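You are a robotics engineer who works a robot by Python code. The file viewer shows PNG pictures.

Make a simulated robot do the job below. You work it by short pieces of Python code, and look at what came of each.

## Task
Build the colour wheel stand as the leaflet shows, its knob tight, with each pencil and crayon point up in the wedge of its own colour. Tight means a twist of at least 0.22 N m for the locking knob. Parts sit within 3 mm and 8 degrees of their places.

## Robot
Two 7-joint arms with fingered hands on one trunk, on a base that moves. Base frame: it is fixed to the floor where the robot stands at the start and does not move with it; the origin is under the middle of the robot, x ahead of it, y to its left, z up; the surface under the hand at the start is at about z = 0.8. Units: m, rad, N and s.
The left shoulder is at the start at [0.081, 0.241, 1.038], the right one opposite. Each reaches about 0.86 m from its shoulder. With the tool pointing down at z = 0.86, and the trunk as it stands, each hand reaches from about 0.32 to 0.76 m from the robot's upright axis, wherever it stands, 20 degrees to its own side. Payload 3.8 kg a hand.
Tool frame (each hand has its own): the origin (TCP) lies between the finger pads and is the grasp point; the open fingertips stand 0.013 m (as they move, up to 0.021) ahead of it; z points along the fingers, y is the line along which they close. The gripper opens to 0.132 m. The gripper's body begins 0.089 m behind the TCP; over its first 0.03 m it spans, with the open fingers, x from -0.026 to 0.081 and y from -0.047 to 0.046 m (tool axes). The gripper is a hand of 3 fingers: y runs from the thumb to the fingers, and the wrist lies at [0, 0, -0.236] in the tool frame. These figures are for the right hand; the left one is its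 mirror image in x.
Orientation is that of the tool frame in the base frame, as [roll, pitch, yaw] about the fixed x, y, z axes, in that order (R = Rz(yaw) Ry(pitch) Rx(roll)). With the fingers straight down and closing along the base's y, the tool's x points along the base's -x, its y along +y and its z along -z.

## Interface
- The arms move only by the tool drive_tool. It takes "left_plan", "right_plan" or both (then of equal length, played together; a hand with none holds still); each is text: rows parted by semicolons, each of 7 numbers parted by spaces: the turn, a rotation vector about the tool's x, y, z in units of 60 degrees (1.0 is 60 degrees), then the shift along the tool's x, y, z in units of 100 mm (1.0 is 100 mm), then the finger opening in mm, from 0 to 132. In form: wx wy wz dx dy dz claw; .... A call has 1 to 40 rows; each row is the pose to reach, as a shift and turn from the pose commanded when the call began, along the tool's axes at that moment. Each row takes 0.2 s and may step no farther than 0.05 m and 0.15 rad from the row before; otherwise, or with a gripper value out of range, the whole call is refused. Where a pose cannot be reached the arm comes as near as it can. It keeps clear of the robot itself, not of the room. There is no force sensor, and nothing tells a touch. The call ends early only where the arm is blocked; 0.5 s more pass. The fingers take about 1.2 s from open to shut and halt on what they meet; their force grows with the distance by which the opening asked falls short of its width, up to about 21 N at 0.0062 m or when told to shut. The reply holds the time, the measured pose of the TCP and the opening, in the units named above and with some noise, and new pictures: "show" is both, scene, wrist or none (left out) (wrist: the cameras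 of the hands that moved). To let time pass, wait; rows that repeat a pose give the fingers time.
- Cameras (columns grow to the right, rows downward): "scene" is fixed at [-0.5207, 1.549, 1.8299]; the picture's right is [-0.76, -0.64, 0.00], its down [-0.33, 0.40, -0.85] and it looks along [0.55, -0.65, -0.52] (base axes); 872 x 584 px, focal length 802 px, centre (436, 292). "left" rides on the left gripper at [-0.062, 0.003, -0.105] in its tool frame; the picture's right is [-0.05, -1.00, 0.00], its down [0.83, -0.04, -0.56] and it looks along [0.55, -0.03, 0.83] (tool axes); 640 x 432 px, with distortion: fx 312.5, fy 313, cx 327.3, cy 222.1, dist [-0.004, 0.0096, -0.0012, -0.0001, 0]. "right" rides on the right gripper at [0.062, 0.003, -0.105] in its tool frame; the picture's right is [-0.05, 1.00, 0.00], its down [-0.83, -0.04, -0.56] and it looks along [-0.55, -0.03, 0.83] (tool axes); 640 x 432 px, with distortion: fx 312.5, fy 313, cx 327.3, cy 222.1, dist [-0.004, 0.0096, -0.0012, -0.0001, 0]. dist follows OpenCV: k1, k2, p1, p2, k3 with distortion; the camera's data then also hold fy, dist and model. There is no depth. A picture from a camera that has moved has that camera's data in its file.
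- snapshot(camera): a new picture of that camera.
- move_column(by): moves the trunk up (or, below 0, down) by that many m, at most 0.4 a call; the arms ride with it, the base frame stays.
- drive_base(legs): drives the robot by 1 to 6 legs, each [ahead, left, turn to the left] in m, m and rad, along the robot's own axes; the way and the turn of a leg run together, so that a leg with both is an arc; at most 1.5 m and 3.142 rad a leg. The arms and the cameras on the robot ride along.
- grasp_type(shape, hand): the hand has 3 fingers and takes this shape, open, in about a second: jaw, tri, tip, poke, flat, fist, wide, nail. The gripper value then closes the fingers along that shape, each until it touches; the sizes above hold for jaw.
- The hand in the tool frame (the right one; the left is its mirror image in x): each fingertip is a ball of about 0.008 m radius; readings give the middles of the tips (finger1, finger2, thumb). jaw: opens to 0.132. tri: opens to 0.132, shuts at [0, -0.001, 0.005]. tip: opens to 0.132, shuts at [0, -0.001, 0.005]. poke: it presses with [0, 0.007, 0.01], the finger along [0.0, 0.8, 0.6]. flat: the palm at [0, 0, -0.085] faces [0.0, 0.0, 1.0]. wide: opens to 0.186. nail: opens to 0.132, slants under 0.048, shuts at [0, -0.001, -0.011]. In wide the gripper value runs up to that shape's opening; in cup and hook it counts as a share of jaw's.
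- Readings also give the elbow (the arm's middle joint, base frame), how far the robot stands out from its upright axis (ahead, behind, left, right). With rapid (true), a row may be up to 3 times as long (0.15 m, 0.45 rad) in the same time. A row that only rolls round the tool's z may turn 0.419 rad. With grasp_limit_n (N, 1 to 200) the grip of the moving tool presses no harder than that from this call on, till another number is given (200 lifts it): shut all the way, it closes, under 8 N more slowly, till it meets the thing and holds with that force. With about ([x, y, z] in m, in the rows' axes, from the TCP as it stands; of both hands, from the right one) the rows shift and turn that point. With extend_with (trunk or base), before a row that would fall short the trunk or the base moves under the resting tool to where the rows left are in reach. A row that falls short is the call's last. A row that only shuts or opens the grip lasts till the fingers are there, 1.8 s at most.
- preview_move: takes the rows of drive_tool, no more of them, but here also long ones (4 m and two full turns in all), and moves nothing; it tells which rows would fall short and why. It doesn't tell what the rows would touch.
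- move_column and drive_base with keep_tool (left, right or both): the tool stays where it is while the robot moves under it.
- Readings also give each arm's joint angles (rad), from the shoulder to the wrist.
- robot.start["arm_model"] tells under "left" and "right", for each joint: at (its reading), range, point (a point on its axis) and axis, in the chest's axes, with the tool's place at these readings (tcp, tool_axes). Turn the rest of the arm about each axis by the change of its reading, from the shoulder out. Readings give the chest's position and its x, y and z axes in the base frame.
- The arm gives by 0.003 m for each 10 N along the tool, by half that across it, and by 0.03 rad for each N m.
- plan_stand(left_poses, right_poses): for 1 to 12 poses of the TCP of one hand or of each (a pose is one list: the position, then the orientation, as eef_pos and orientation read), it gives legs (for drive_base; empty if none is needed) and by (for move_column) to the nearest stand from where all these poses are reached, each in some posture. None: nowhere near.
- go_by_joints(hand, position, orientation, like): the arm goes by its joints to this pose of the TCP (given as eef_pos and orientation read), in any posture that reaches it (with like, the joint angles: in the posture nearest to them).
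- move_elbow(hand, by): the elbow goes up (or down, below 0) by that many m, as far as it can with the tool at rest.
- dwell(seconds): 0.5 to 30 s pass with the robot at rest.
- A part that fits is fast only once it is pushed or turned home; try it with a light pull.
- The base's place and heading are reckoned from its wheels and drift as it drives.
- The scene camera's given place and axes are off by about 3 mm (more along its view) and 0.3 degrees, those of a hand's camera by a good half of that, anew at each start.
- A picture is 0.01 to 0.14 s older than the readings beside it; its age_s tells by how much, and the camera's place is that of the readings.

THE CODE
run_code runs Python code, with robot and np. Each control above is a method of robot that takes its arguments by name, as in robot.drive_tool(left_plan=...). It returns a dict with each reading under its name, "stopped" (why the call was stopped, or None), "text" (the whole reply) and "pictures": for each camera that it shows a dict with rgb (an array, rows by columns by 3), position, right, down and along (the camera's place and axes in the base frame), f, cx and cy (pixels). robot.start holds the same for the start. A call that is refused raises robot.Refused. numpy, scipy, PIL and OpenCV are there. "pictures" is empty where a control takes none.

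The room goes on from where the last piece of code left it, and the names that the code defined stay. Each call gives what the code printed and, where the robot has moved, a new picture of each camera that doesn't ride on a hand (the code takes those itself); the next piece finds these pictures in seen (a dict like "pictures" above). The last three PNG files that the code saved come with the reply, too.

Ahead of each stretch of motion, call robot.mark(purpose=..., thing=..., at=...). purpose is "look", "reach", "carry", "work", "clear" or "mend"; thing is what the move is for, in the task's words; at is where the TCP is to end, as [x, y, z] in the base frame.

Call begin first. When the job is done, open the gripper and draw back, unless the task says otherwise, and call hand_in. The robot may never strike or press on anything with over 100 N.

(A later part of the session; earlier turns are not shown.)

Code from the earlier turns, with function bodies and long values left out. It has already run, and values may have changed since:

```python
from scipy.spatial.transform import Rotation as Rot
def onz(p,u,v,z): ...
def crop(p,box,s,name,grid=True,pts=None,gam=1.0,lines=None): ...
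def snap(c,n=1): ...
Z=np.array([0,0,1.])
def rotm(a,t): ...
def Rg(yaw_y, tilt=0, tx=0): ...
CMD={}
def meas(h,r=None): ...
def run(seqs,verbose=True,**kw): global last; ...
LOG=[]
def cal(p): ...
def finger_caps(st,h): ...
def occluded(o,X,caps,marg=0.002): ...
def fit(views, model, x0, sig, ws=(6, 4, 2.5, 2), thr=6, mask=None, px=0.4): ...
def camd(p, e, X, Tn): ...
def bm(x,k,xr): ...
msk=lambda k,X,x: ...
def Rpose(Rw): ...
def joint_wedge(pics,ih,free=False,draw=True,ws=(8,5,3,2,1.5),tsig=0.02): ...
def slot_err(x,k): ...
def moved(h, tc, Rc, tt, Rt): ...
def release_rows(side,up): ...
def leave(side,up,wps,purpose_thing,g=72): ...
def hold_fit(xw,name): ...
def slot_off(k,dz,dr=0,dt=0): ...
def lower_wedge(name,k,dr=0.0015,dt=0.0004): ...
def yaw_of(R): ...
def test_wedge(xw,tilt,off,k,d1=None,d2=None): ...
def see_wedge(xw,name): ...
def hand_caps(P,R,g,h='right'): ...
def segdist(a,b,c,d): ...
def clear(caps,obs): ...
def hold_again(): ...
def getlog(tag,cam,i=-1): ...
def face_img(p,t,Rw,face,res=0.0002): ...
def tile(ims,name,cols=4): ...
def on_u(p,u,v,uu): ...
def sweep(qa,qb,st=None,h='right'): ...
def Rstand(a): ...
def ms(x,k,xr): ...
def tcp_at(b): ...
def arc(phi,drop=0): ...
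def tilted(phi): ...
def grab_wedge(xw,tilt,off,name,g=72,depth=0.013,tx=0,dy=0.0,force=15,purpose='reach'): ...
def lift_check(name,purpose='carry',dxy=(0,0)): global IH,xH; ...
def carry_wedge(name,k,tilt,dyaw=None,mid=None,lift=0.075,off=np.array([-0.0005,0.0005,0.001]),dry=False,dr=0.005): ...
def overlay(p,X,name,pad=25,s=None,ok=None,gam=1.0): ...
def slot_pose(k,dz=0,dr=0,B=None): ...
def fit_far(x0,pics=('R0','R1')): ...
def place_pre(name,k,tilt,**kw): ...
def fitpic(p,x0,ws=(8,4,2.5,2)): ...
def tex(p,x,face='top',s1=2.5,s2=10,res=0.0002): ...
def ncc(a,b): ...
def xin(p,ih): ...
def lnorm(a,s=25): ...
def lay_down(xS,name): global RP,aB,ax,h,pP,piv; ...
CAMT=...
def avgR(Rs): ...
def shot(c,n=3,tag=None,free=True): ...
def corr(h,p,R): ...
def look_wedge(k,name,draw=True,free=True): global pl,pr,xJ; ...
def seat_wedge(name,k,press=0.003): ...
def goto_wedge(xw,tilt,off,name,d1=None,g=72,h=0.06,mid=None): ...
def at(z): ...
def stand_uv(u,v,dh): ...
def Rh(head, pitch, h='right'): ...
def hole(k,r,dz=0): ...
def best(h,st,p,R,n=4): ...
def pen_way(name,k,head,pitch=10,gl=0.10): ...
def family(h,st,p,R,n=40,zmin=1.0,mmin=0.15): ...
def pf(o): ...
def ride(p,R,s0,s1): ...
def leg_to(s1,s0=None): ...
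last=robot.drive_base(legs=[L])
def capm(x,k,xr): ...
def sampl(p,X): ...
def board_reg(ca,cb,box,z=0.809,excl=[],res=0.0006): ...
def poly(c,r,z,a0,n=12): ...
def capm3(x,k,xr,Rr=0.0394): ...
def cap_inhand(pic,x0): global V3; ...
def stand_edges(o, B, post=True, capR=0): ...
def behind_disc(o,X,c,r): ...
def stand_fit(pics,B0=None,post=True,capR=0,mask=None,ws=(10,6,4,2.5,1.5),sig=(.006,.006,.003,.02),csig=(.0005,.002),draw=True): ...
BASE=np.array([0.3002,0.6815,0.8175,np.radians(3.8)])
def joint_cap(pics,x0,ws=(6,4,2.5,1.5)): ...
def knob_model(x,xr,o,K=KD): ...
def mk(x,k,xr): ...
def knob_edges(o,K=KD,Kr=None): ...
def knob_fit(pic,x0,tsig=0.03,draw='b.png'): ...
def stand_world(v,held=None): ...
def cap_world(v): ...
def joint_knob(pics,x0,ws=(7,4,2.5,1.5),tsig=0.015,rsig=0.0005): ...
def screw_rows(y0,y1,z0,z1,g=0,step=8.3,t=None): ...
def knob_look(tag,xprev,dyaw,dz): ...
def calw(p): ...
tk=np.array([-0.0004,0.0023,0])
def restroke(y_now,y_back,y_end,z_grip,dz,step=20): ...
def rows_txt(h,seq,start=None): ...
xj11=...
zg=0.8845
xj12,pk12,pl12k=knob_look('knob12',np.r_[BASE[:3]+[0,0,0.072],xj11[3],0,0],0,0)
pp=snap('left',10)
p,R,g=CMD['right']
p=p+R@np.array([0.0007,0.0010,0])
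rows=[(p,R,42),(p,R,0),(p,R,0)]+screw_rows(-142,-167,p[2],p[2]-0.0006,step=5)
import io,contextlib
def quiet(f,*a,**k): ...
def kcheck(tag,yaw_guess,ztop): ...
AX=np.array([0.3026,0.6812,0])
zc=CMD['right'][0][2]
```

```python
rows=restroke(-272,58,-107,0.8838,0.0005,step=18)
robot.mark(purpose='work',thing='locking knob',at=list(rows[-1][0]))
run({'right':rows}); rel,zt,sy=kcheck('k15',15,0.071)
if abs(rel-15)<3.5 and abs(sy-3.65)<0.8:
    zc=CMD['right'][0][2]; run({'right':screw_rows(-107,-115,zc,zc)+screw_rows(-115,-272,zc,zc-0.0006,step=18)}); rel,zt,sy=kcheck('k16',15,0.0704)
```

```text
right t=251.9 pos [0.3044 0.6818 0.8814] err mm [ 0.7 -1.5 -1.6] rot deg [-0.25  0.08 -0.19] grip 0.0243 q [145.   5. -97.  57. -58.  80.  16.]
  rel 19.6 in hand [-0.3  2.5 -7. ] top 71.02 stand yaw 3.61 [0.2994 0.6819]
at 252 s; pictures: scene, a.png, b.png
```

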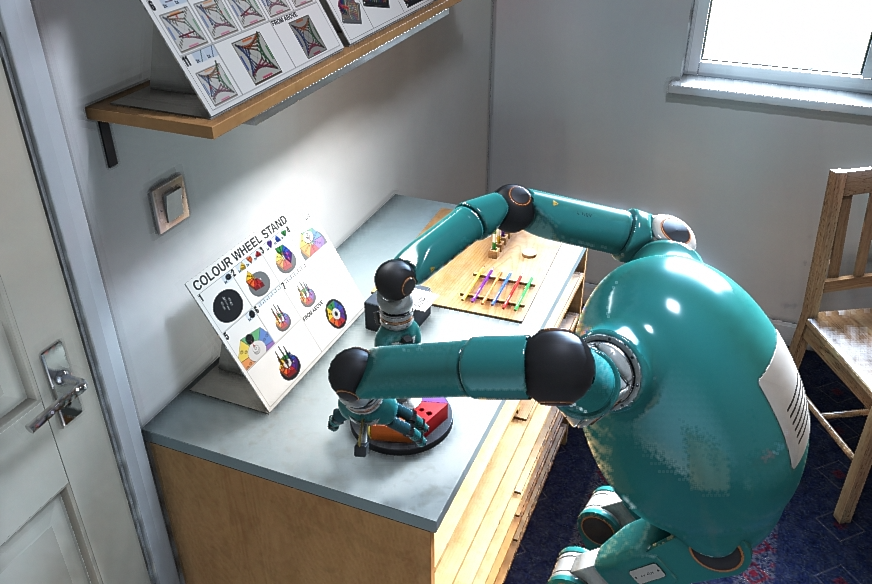

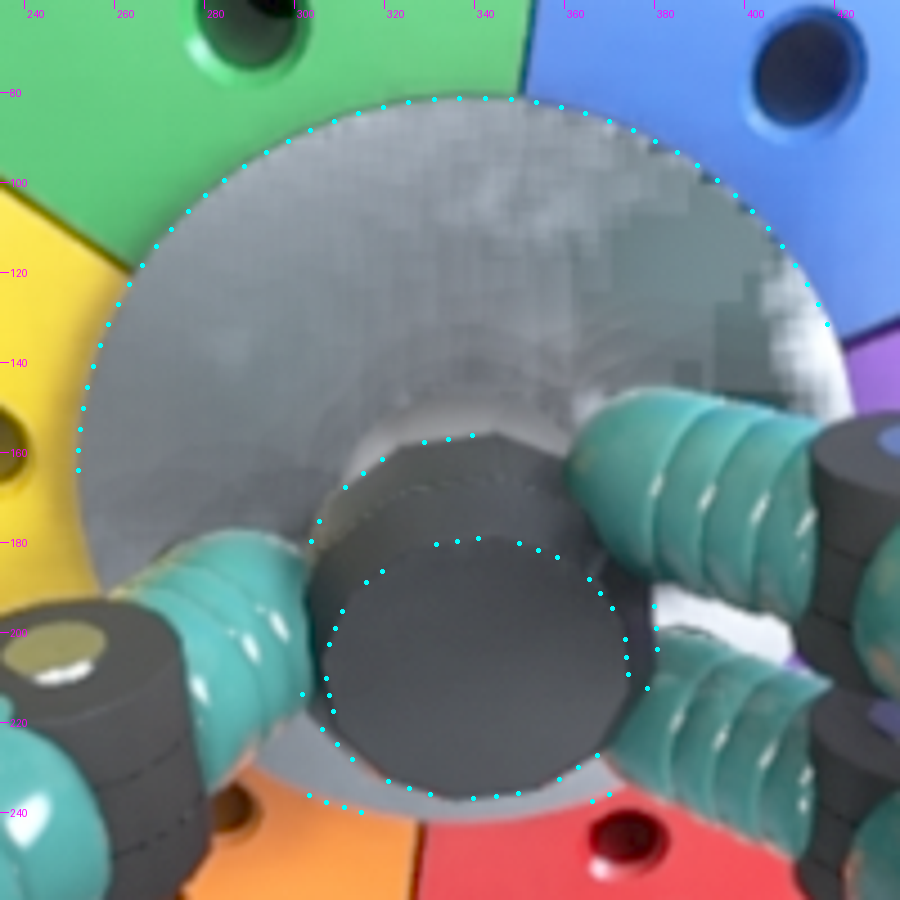

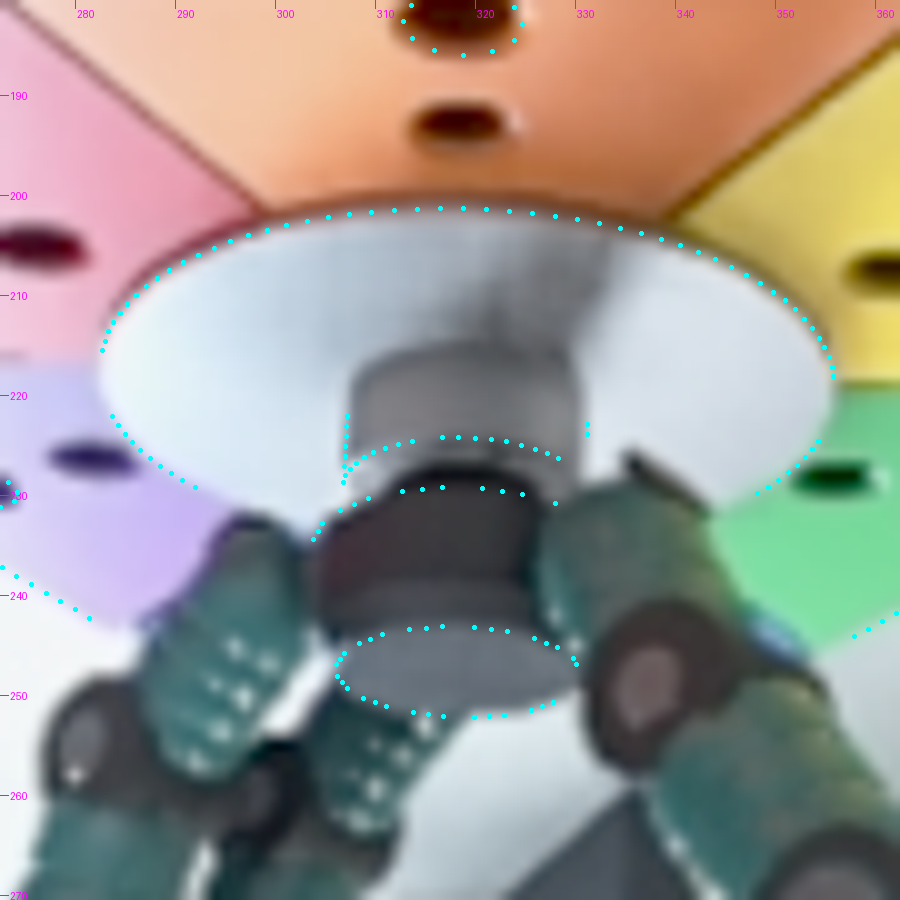

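```python
zc=CMD['right'][0][2]; run({'right':screw_rows(-107,-115,zc,zc)+screw_rows(-115,-182,zc,zc-0.0002,step=17)}); rel,zt,sy=kcheck('k16',19,0.0707)
if abs(rel-19)<4.5 and abs(sy-3.65)<0.8:
    r0=rel; zc=CMD['right'][0][2]; run({'right':screw_rows(-182,-190,zc,zc)+screw_rows(-190,-260,zc,zc-0.0003,step=18)}); rel,zt,sy=kcheck('k17',r0,0.0704)
```

```text
right t=253.4 pos [0.3044 0.6802 0.8826] err mm [-0.5 -0.5 -0.2] rot deg [ 0.12  0.09 -0.36] grip 0.0244 q [ 150.    5. -106.   58.  -47.   74.   88.]
  rel 20.3 in hand [-0.2  2.2 -6.7] top 70.58 stand yaw 3.61 [0.2994 0.6818]
right t=254.7 pos [0.3019 0.6788 0.8805] err mm [-0.7 -0.1 -2. ] rot deg [ 0.15  0.32 -0.11] grip 0.0246 q [ 156.    3. -117.   59.  -33.   69.  160.]
  rel 20.4 in hand [-0.3  2.  -7.1] top 69.18 stand yaw 3.61 [0.2994 0.6818]
at 255 s; pictures: scene, a.png, b.png
```

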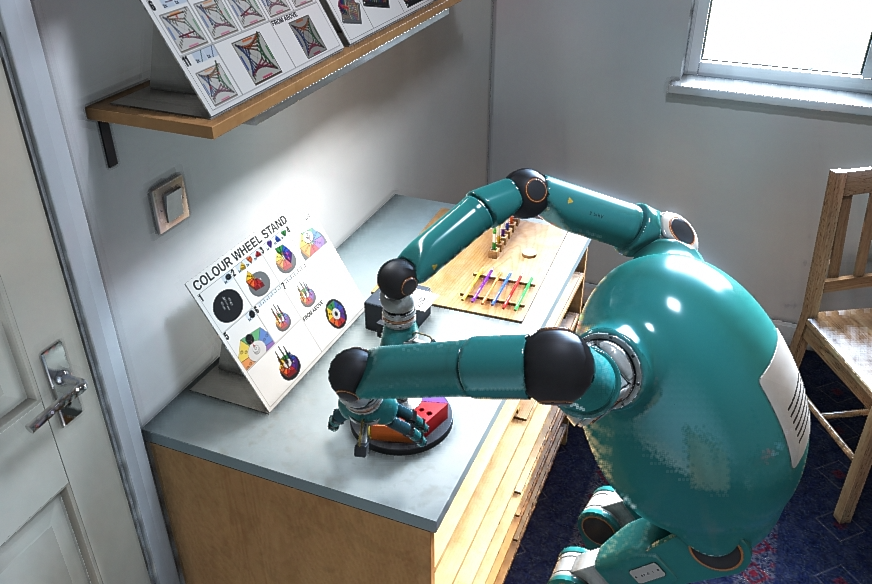

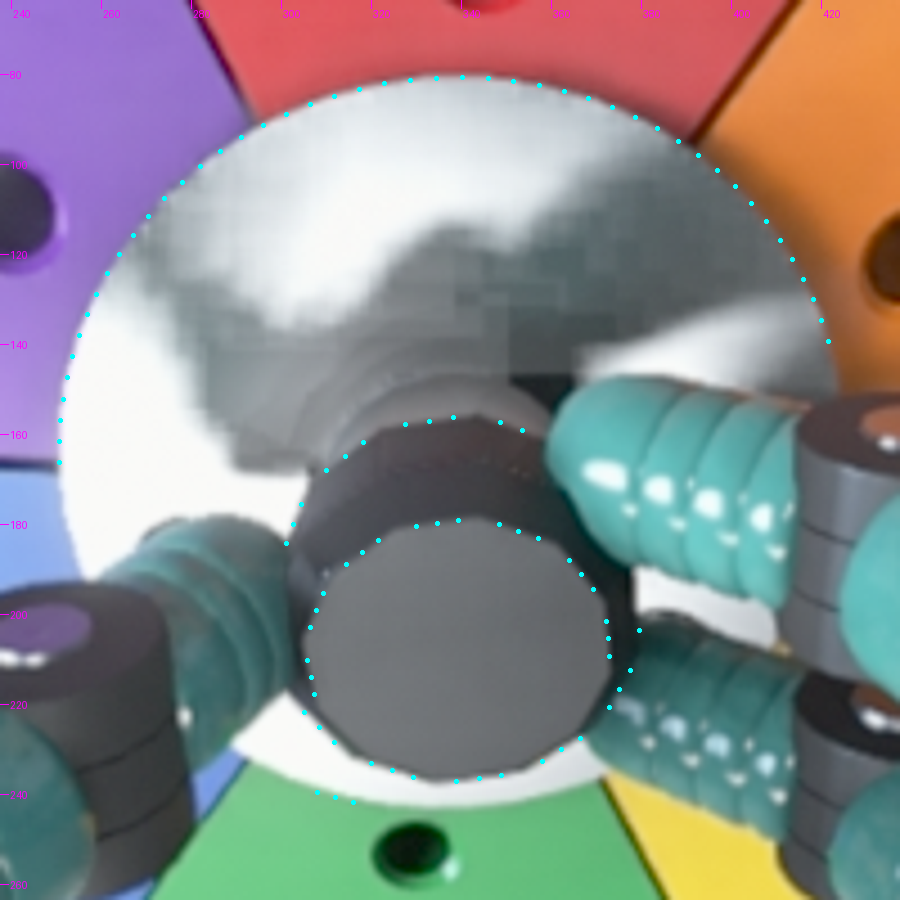

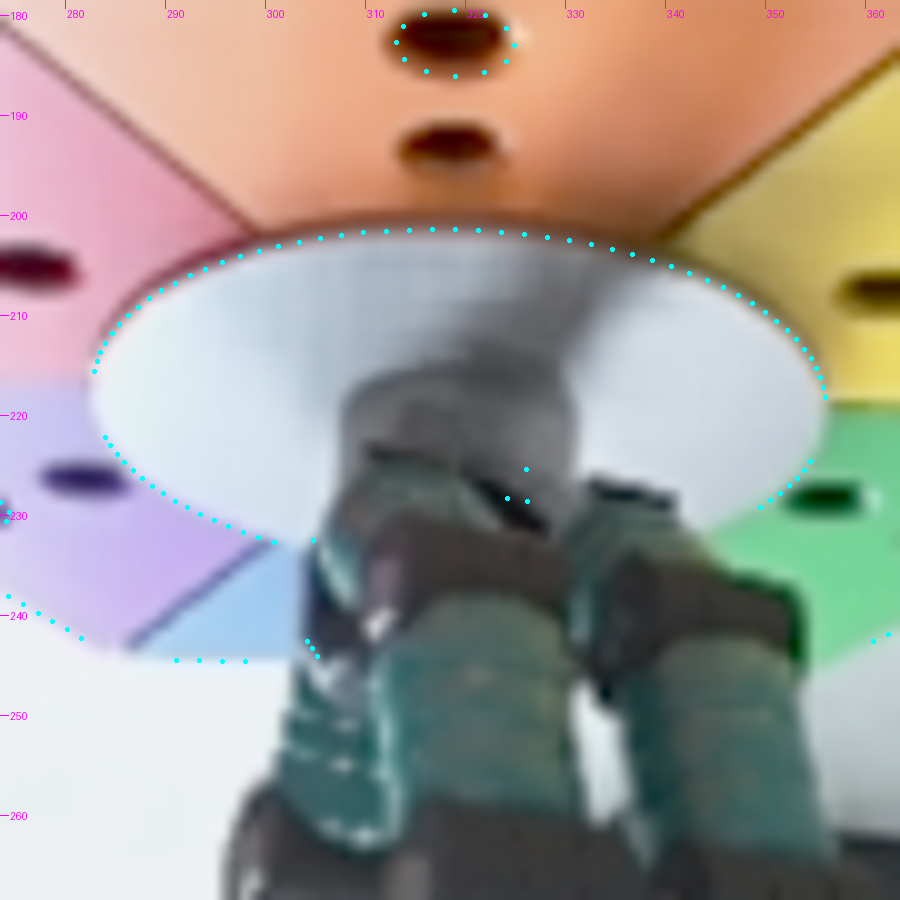

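```python
rows=restroke(-260,45.4,-30,0.8826,0.0002,step=14)
robot.mark(purpose='work',thing='locking knob',at=list(rows[-1][0]))
run({'right':rows}); rel,zt,sy=kcheck('k18',16,0.070); yk=-30; r0=16
while abs(rel-r0)<4.5 and abs(sy-3.65)<0.8 and yk>-200:
    r0=rel; zc=CMD['right'][0][2]; run({'right':screw_rows(yk,yk-8,zc,zc)+screw_rows(yk-8,yk-75,zc,zc-0.00025,step=14)}); yk-=75; rel,zt,sy=kcheck('k19',r0,0.070)
print(yk)
```

```text
right t=261.5 pos [0.3013 0.6824 0.8818] err mm [ 0.5 -0.3 -0.3] rot deg [ 0.32 -0.01 -0.01] grip 0.0248 q [140.   6. -89.  59. -67.  83. -58.]
  rel 19.0 in hand [-0.3  2.7 -6.3] top 70.23 stand yaw 3.46 [0.2994 0.6818]
right t=263.2 pos [0.3074 0.6823 0.8815] err mm [ 3.8 -1.  -0.4] rot deg [ 0.01 -0.3   0.28] grip 0.024 q [144.   5. -96.  57. -59.  80.  14.]
  rel 18.4 in hand [  1.7   2.2 -11.6] top 70.14 stand yaw 3.14 [0.298  0.6809]
right t=264.8 pos [0.3026 0.6795 0.8794] err mm [-2.3 -1.3 -2.2] rot deg [-0.52  0.2   0.62] grip 0.0182 q [ 148.    5. -104.   58.  -50.   75.   86.]
  rel 22.7 in hand [-3.3  2.7 -2.2] top 70.37 stand yaw 0.02 [0.3012 0.6736]
-180
at 265 s; pictures: scene, a.png, b.png
```

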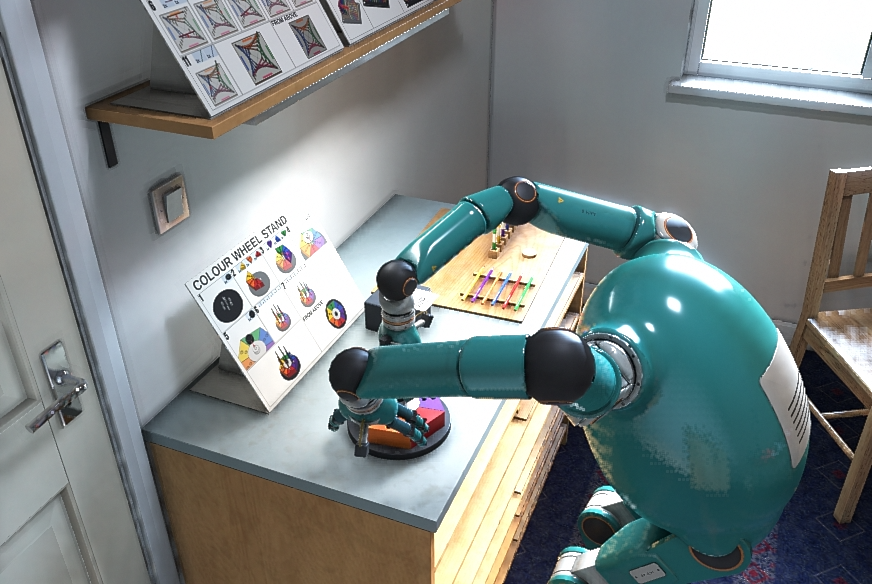

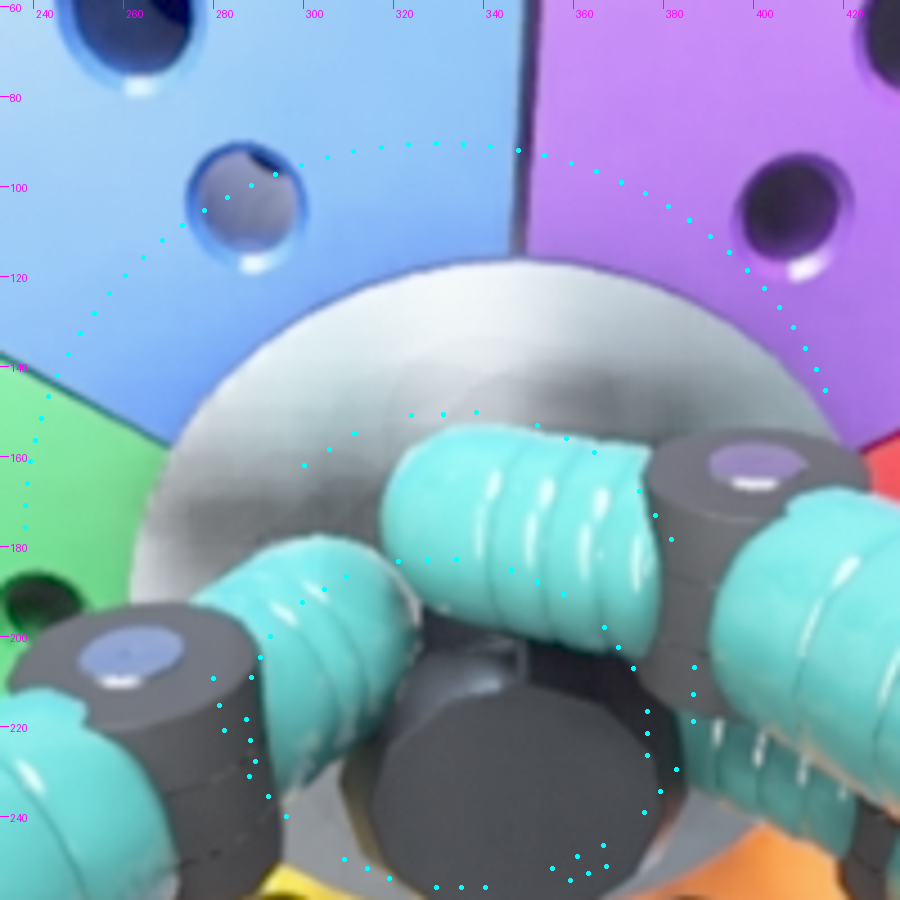

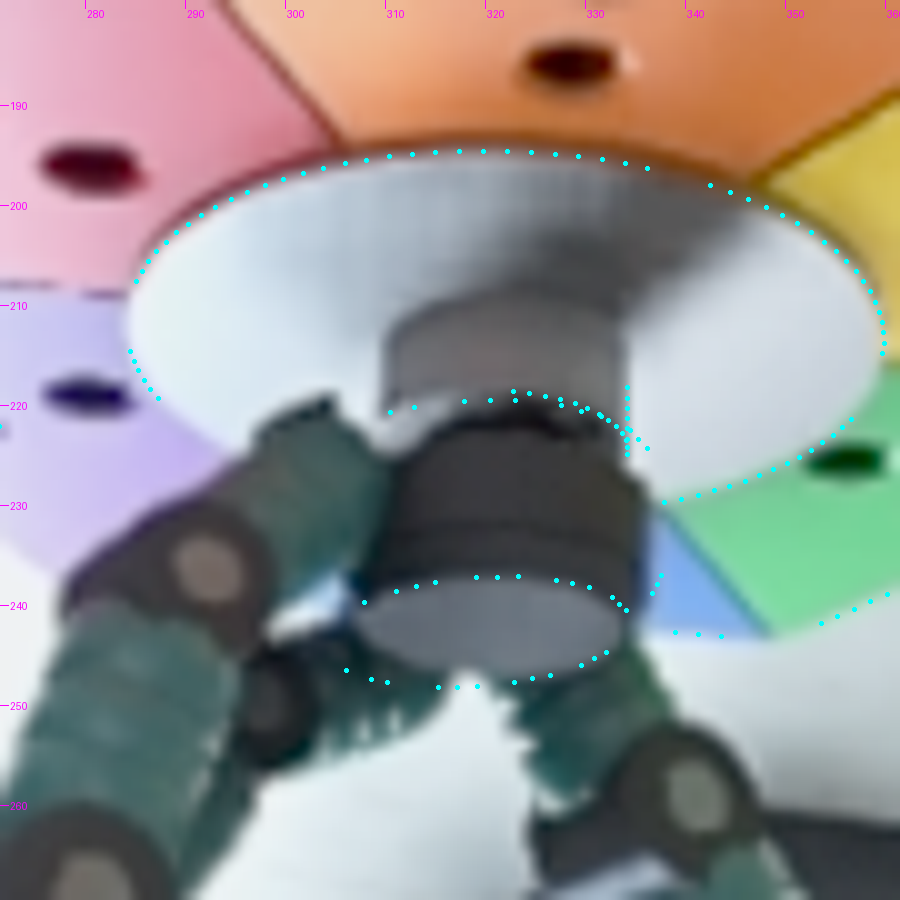

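```python
pa=getlog('k19','right'); pb=getlog('k19','left')
p,R,g=CMD['right']
robot.mark(purpose='work',thing='locking knob',at=list(p))
run({'right':[(p,R,46),(p,R,46)]})
a=shot('right',n=4,tag='k20'); b=shot('left',n=4,tag='k20')
c=calw(b); print(onz(c,321.7,212,0.8575))
B1=np.r_[onz(cal(b),321.7,212,0.8555)[:2],0.815,np.radians(-4)]
B1=stand_fit([b],B1,post=False,capR=0.039,ws=(12,8,6,4,2.5,1.5),sig=(.006,.006,.001,.1)); B1=stand_fit([b],B1,post=False,capR=0.039,sig=(.006,.006,.001,.1))
crop(a,(0,0,640,432),1.6,'b.png')
```

```text
right t=266.2 pos [0.3051 0.6808 0.8826] err mm [ 0.2 -0.   1. ] rot deg [-0.06 -0.09  0.16] grip 0.047 q [ 149.    5. -104.   58.  -50.   75.   86.]
[0.2913 0.6992 0.8575]
stand [0.2962 0.6912 0.8131] yaw -3.48 351 0.53 0.25 cam [[ 0.     -0.0001  0.0001 -0.0054 -0.0002 -0.0004]]
stand [0.2964 0.6921 0.815 ] yaw -3.51 399 0.56 0.32 cam [[ 0.      0.0001 -0.0001 -0.0006 -0.0005 -0.0031]]
at 266 s; pictures: scene, a.png, b.png
```

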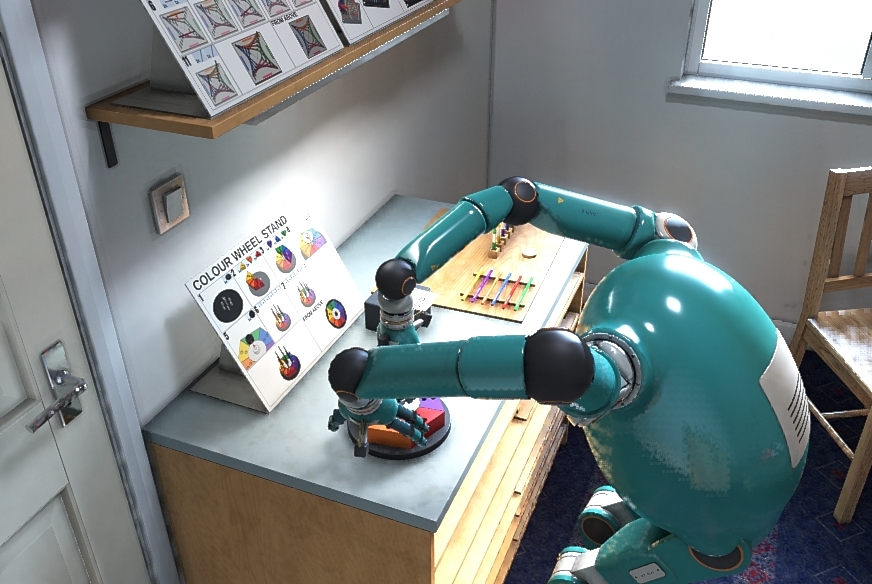

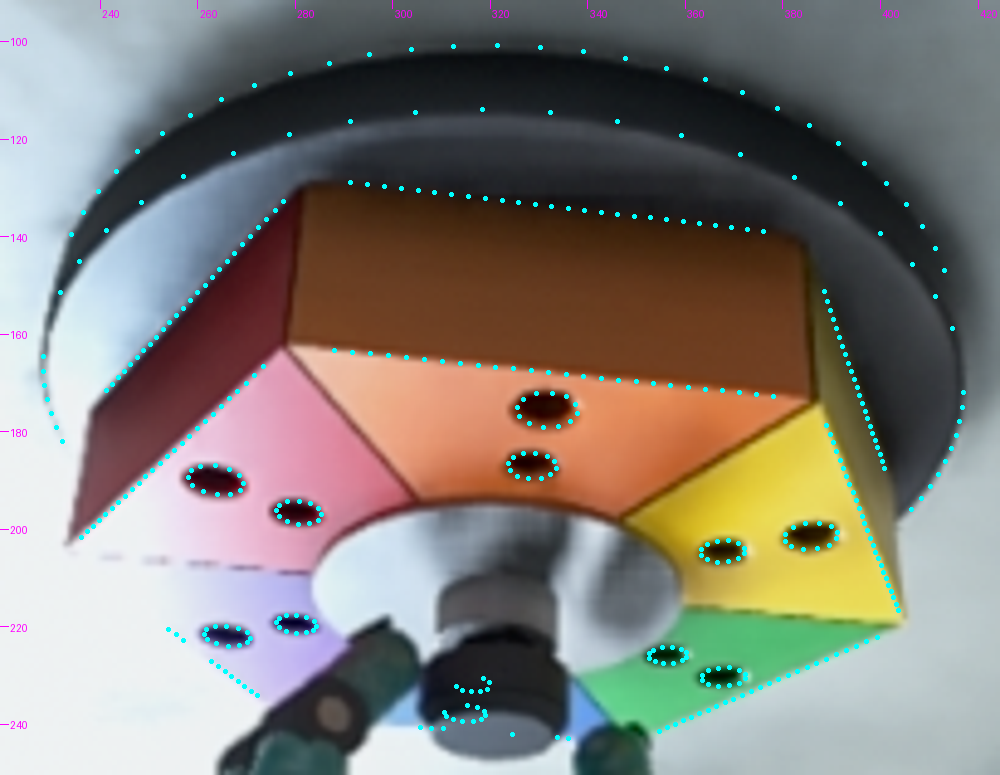

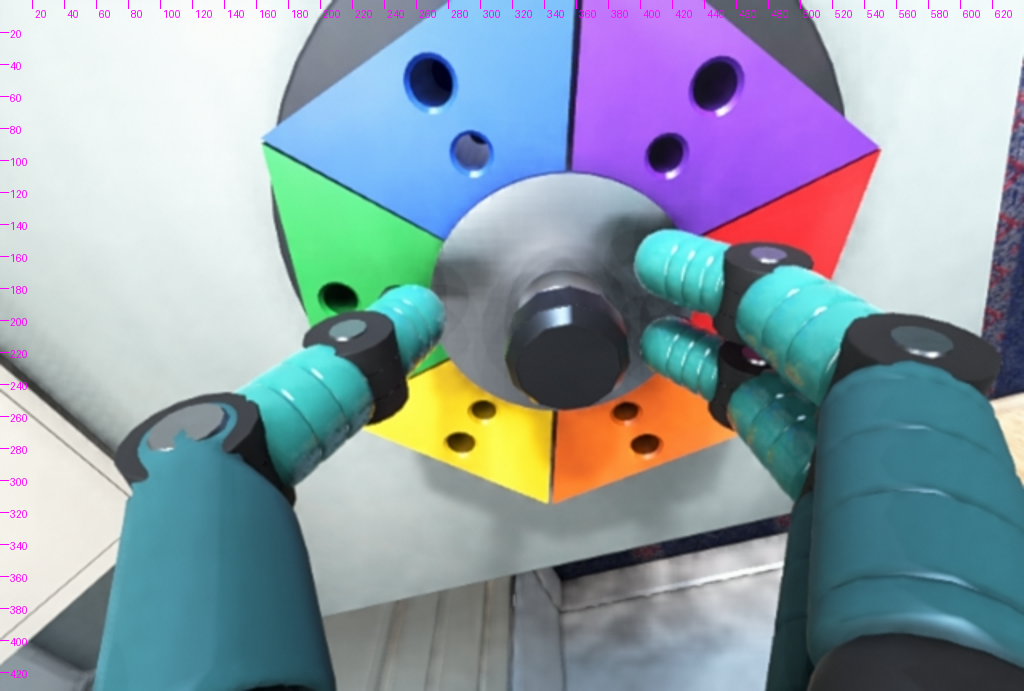

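```python
BASE=np.array([B1[0]+0.0003,B1[1]-0.0003,0.8175,B1[3]+np.radians(0.1)])
k19=[q for q in LOG if q['tag']=='k19' and q['cam']=='right']; k19l=[q for q in LOG if q['tag']=='k19' and q['cam']=='left']
crop(k19[0],(240,60,440,260),4.5,'c.png',gam=0.7)
def knob_scan(pic,B,draw=None):
    best=None
    for a0 in (0,7.5,15,22.5):
        c=calw(pic); c.pop('st'); 
        m=lambda x,k,xr: knob_model(x,xr,c['position'])
        x,inf=fit([c],m,np.r_[B[:2],0.8175+0.0705,np.radians(a0),0,0],[.003,.003,.0015,.3,1e-4,1e-4],ws=(8,5,3,2,1.5),thr=2)
        if best is None or inf['med']-inf['n']*0.004<best[0]: best=(inf['med']-inf['n']*0.004,x,inf)
    _,x,inf=best; print('knob',x[:3],'vertex %.1f'%(np.degrees(x[3])%30),inf['n'],inf['rms'],inf['med'])
    if draw: overlay(c,m(x,0,x)[0],draw,ok=inf['M'][0][2],gam=0.6)
    return x
Ba=stand_fit([k19l[0]],np.r_[0.298,0.681,0.815,0.05],post=False,capR=0.039,draw=False,sig=(.006,.006,.001,.1))
knob_scan(getlog('k18','right'),[0.3002,0.6815]); knob_scan(k19[0],Ba,'a.png'); xk20=knob_scan(a,BASE,'b.png')
```

```text
stand [0.298  0.6808 0.8141] yaw 3.12 385 0.5 0.24 cam [[ 0.     -0.0001  0.0001 -0.0016 -0.0003 -0.0065]]
knob [0.3004 0.6811 0.8883] vertex 19.3 56 0.47 0.17
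knob [0.2995 0.6807 0.8877] vertex 5.3 53 0.49 0.19
knob [0.2944 0.6915 0.8882] vertex 26.1 55 0.54 0.24
at 266 s; pictures: c.png, a.png, b.png
```

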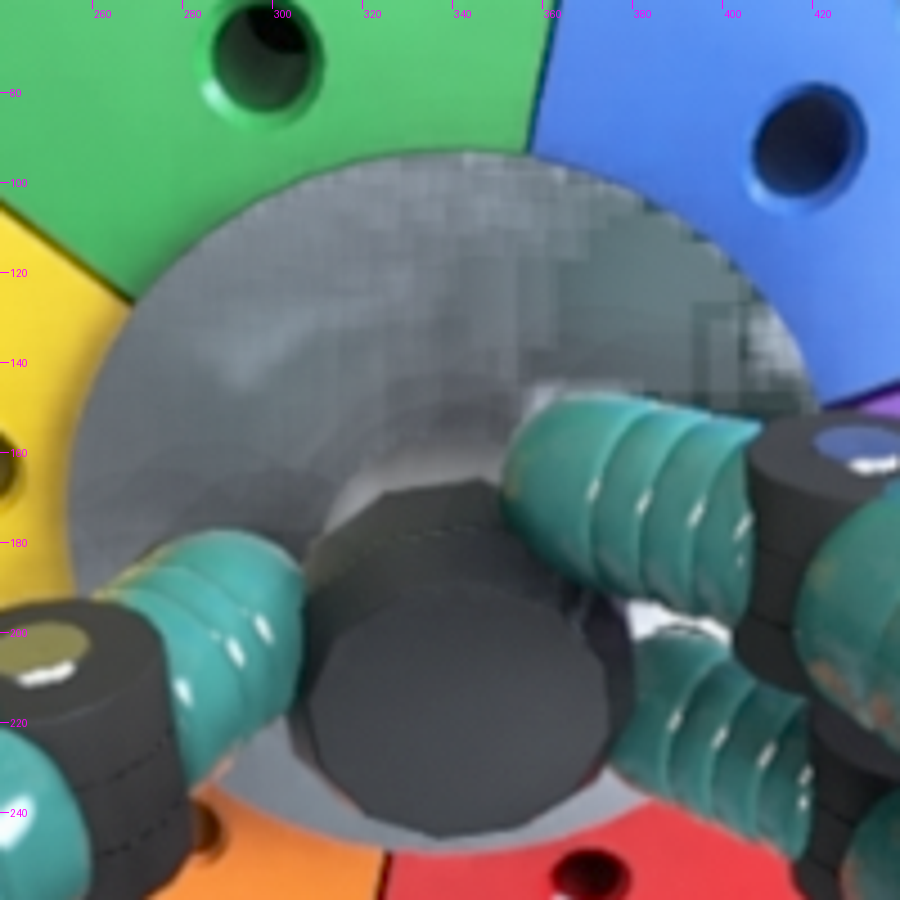

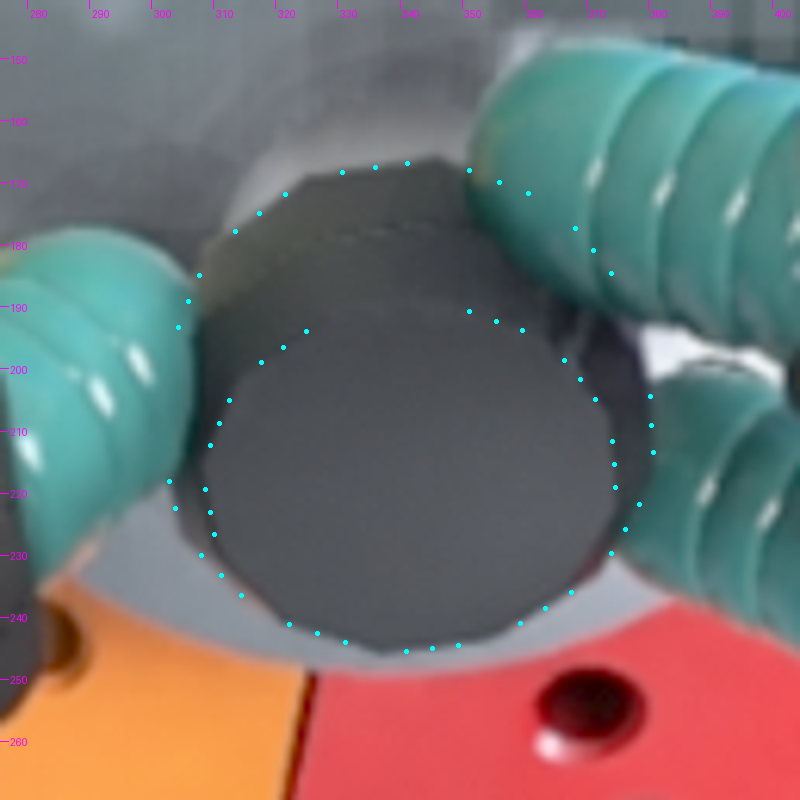

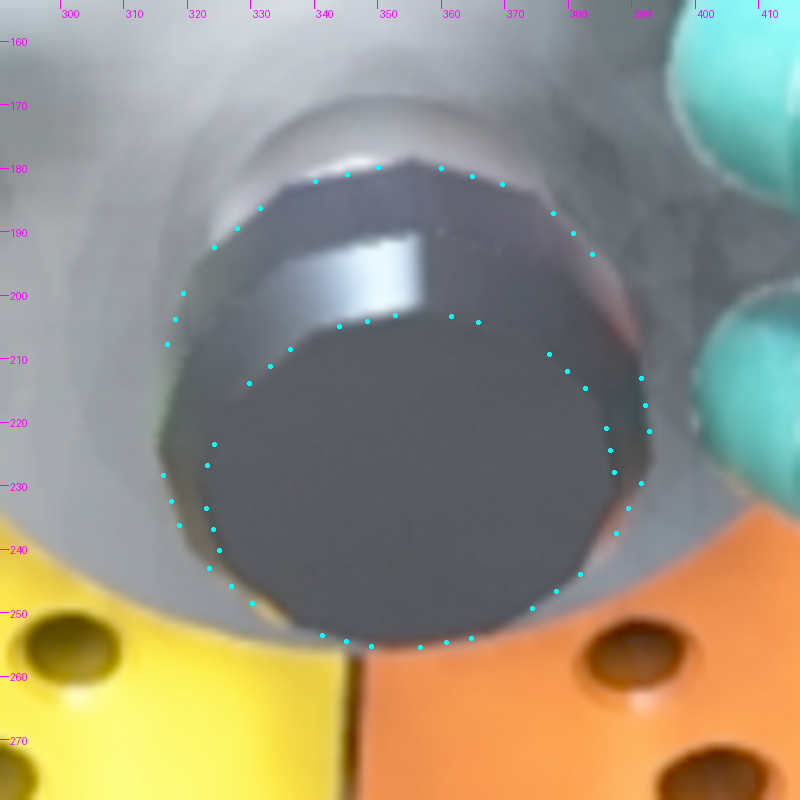

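```python
AX=np.array([0.2970,0.6917,0]); zg=0.8822
R=Rg(-169); p1=np.r_[AX[:2],zg]-np.r_[(R@tk)[:2],0]
robot.mark(purpose='work',thing='locking knob',at=list(p1))
p0,R0_,_=CMD['right']
run({'right':[(p0+(p1-p0)*0.5,Rg(-174.5),46),(p1,R,46)]})
a1=shot('right',n=4,tag='k21'); P,R=meas('right'); x,t,n,rel=knob_fit(a1,np.r_[P+R@[0.0,0.002,-0.006],np.radians(26.1),0,0])
```

```text
right t=267.1 pos [0.3004 0.6922 0.8813] err mm [ 1.1  0.5 -0.9] rot deg [-0.12  0.01 -0.13] grip 0.0461 q [ 148.    3. -102.   55.  -51.   77.   75.]
knob in hand [-0.82  1.7  -5.59] axis [-0.0032  0.0007 -1.    ] vertex rel 14.0 55 0.62
at 267 s; pictures: scene, b.png
```

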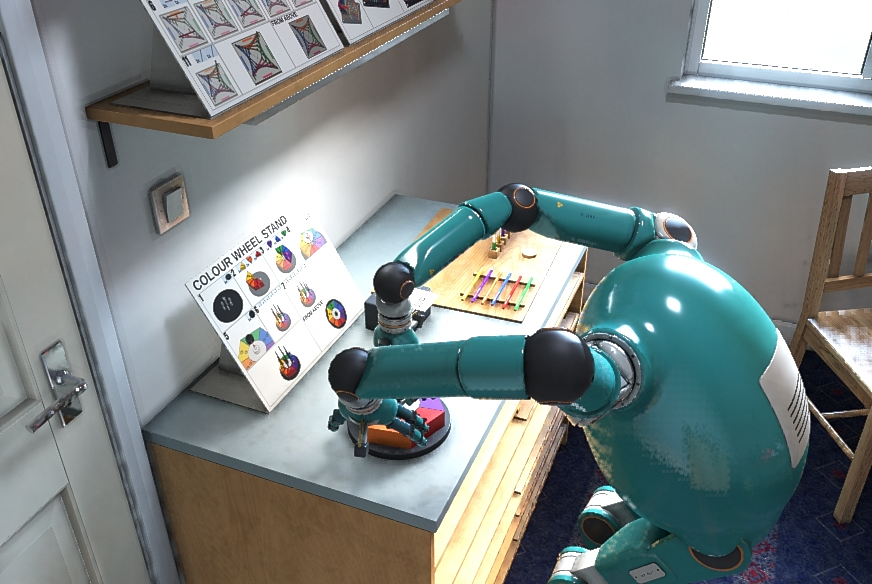

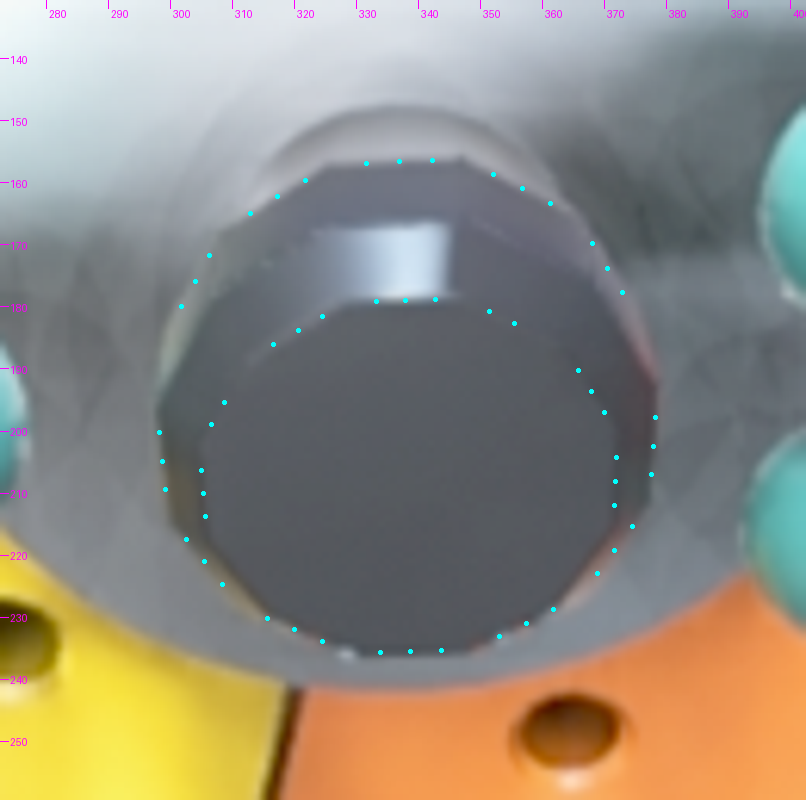

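```python
p,R,g=CMD['right']; p=p+R@np.array([-0.0014,-0.0003,0]); tk=np.array([0.0004,0.002,0]); AX=p+R@tk
rows=[(p,R,40),(p,R,0),(p,R,0)]+screw_rows(-169,-187,p[2],p[2]-0.0003,step=3.6)
robot.mark(purpose='work',thing='locking knob',at=list(rows[-1][0]))
run({'right':rows})
def yaw_reads(n=12):
    out=[]
    for i in range(n):
        q=robot.snapshot(camera='right')['pictures']['right']; t,M=CAMT['right']; Rp=avgR([np.stack([q['right'],q['down'],q['along']],1)@M]); out.append(np.degrees(Rot.from_matrix(Rp@CMD['right'][1].T).as_rotvec()))
    out=np.array(out); return out.mean(0).round(3),out.std(0).round(3)
print('loaded',yaw_reads())
aL=shot('right',n=6,tag='k22',free=False); bL=shot('left',n=6,tag='k22'); print(last['right_fingertips'])
xL=knob_scan(aL,BASE,'b.png'); BLd=stand_fit([bL],B1,post=False,capR=0.039,draw=False,sig=(.006,.006,.001,.1)); crop(aL,(0,0,640,432),1.5,'a.png')
```

```text
right t=270.0 pos [0.3002 0.6943 0.8817] err mm [ 0.7  1.7 -0.2] rot deg [0.06 0.03 0.63] grip 0.0232 q [ 149.    2. -106.   54.  -47.   76.   91.]
loaded (array([ 0.106, -0.095,  0.68 ]), array([0., 0., 0.]))
[[0.0124, 0.0201, 0.0044], [-0.0121, 0.0189, 0.0049], [-0.0004, -0.0189, 0.0034]]
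knob [0.2943 0.6923 0.8879] vertex 22.4 53 0.56 0.19
stand [0.2963 0.6919 0.8118] yaw -3.40 330 0.48 0.21 cam [[ 0.     -0.0001  0.     -0.0061 -0.0005 -0.0011]]
at 270 s; pictures: scene, b.png, a.png
```

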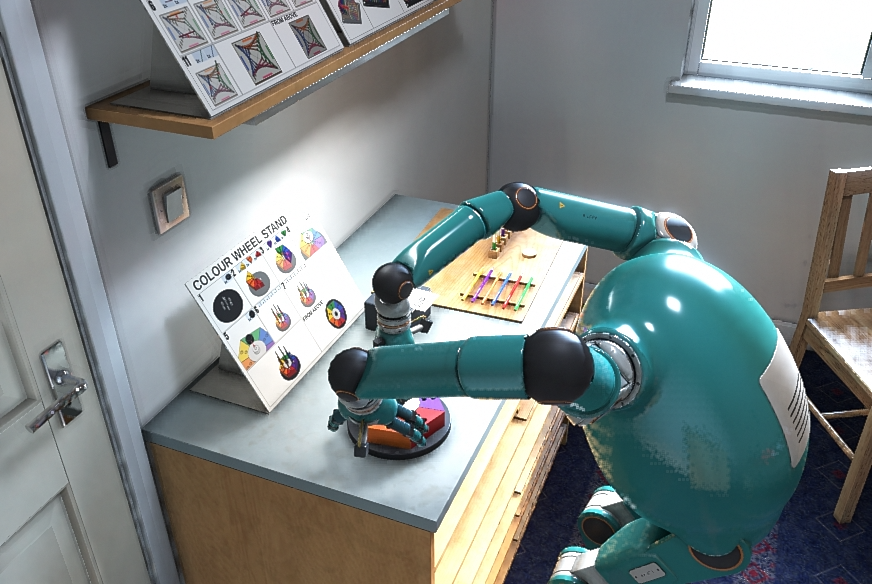

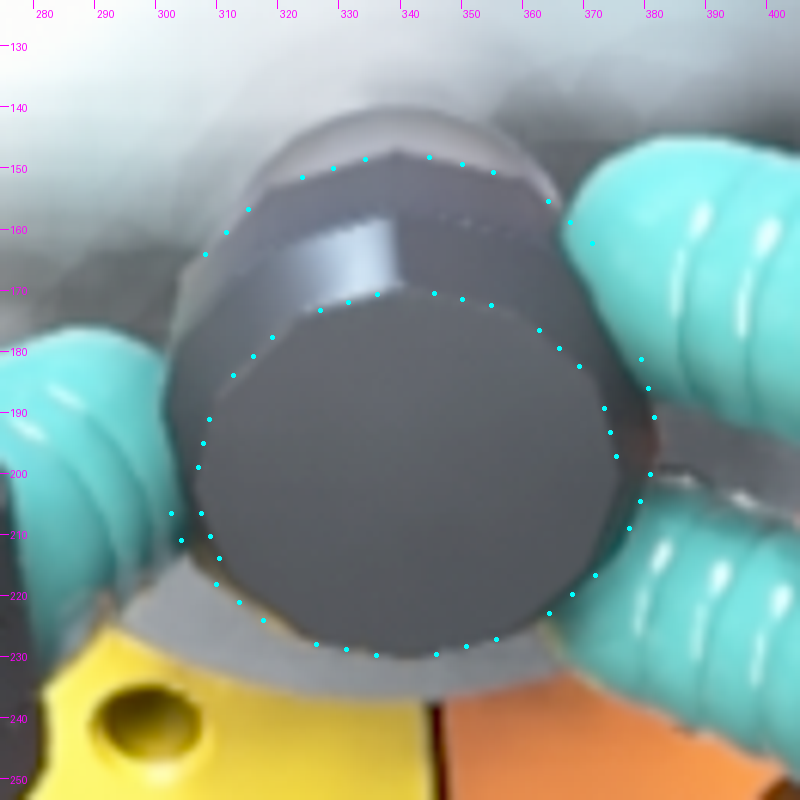

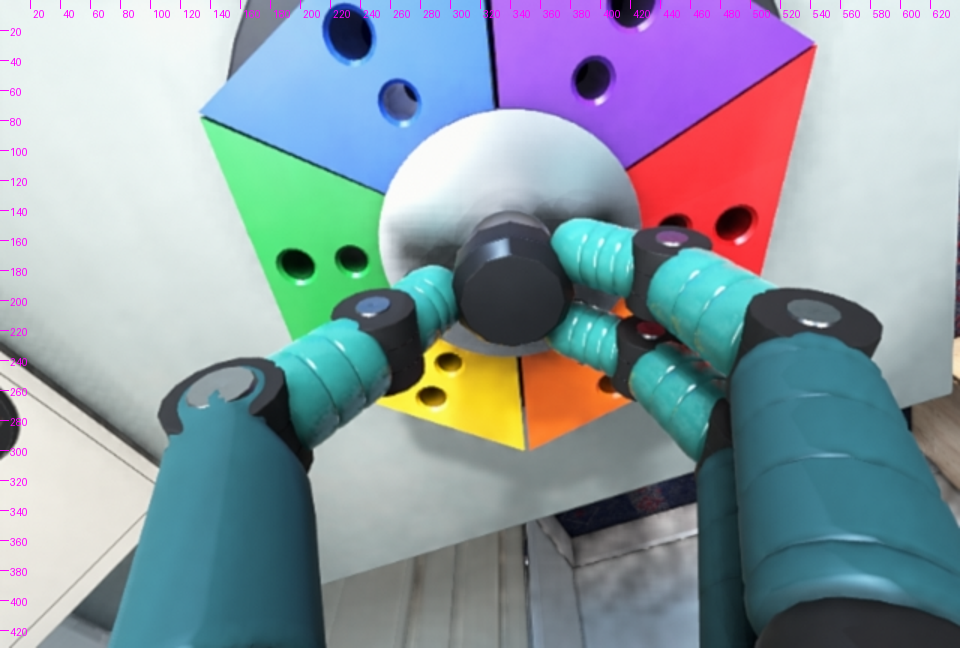

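```python
p,R,g=CMD['right']
robot.mark(purpose='clear',thing='locking knob',at=list(p+[0,0,0.06]))
run({'right':[(p,R,46)]})
print('free',yaw_reads(2))
aF=shot('right',n=6,tag='k23',free=False); bF=shot('left',n=6,tag='k23')
def cmdview(pic):
    t,M=CAMT['right']; P,R,_=CMD['right']; v=dict(pic); v.update(position=P+R@t,right=R@M[0],down=R@M[1],along=R@M[2]); return calw(v)
res_=[]
for pic in (aL,aF):
    v=cmdview(pic); X,Tn=stand_world(v); k=~occluded(v['position'],X,finger_caps(aL['st'],'right')+finger_caps(aF['st'],'right'),0.004)&(X[:,2]>0.85); X,Tn=X[k],Tn[k]; v.pop('st')
    def m(x,k,xr):
        Rz_=rotm(Z,x[3]); return (X-BASE[:3])@Rz_.T+BASE[:3]+x[:3],Tn@Rz_.T
    x,inf=fit([v],m,np.zeros(4),[.004,.004,.004,.05],ws=(8,5,3,2,1.5),thr=2); print((x[:3]*1000).round(2),'yaw %.3f'%np.degrees(x[3]),inf['n'],inf['rms']); res_.append(x[3])
print('give %.3f deg -> %.2f N m'%(np.degrees(res_[1]-res_[0]),(res_[1]-res_[0])/0.03))
xF=knob_scan(aF,BASE); B2=stand_fit([bF],B1,post=False,capR=0.039,draw=False,sig=(.006,.006,.001,.1))
pp=snap('left',10); crop(pp,(297,200,347,255),18,'c.png',gam=0.7)
```

```text
right t=271.2 pos [0.3003 0.6939 0.8818] err mm [ 0.8  1.3 -0.1] rot deg [ 0.12  0.08 -0.06] grip 0.0461 q [ 149.    2. -106.   54.  -47.   76.   92.]
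free (array([ 0.011, -0.097, -0.175]), array([0., 0., 0.]))
[-3.13 -1.66  0.23] yaw -0.798 127 0.72
[-2.77 -0.57 -0.01] yaw 0.058 128 0.76
give 0.856 deg -> 0.50 N m
knob [0.2941 0.6923 0.8879] vertex 24.0 57 0.51 0.26
stand [0.2962 0.692  0.8119] yaw -3.38 338 0.51 0.22 cam [[ 0.     -0.0001  0.     -0.006  -0.0004 -0.0009]]
at 271 s; pictures: scene, c.png
```

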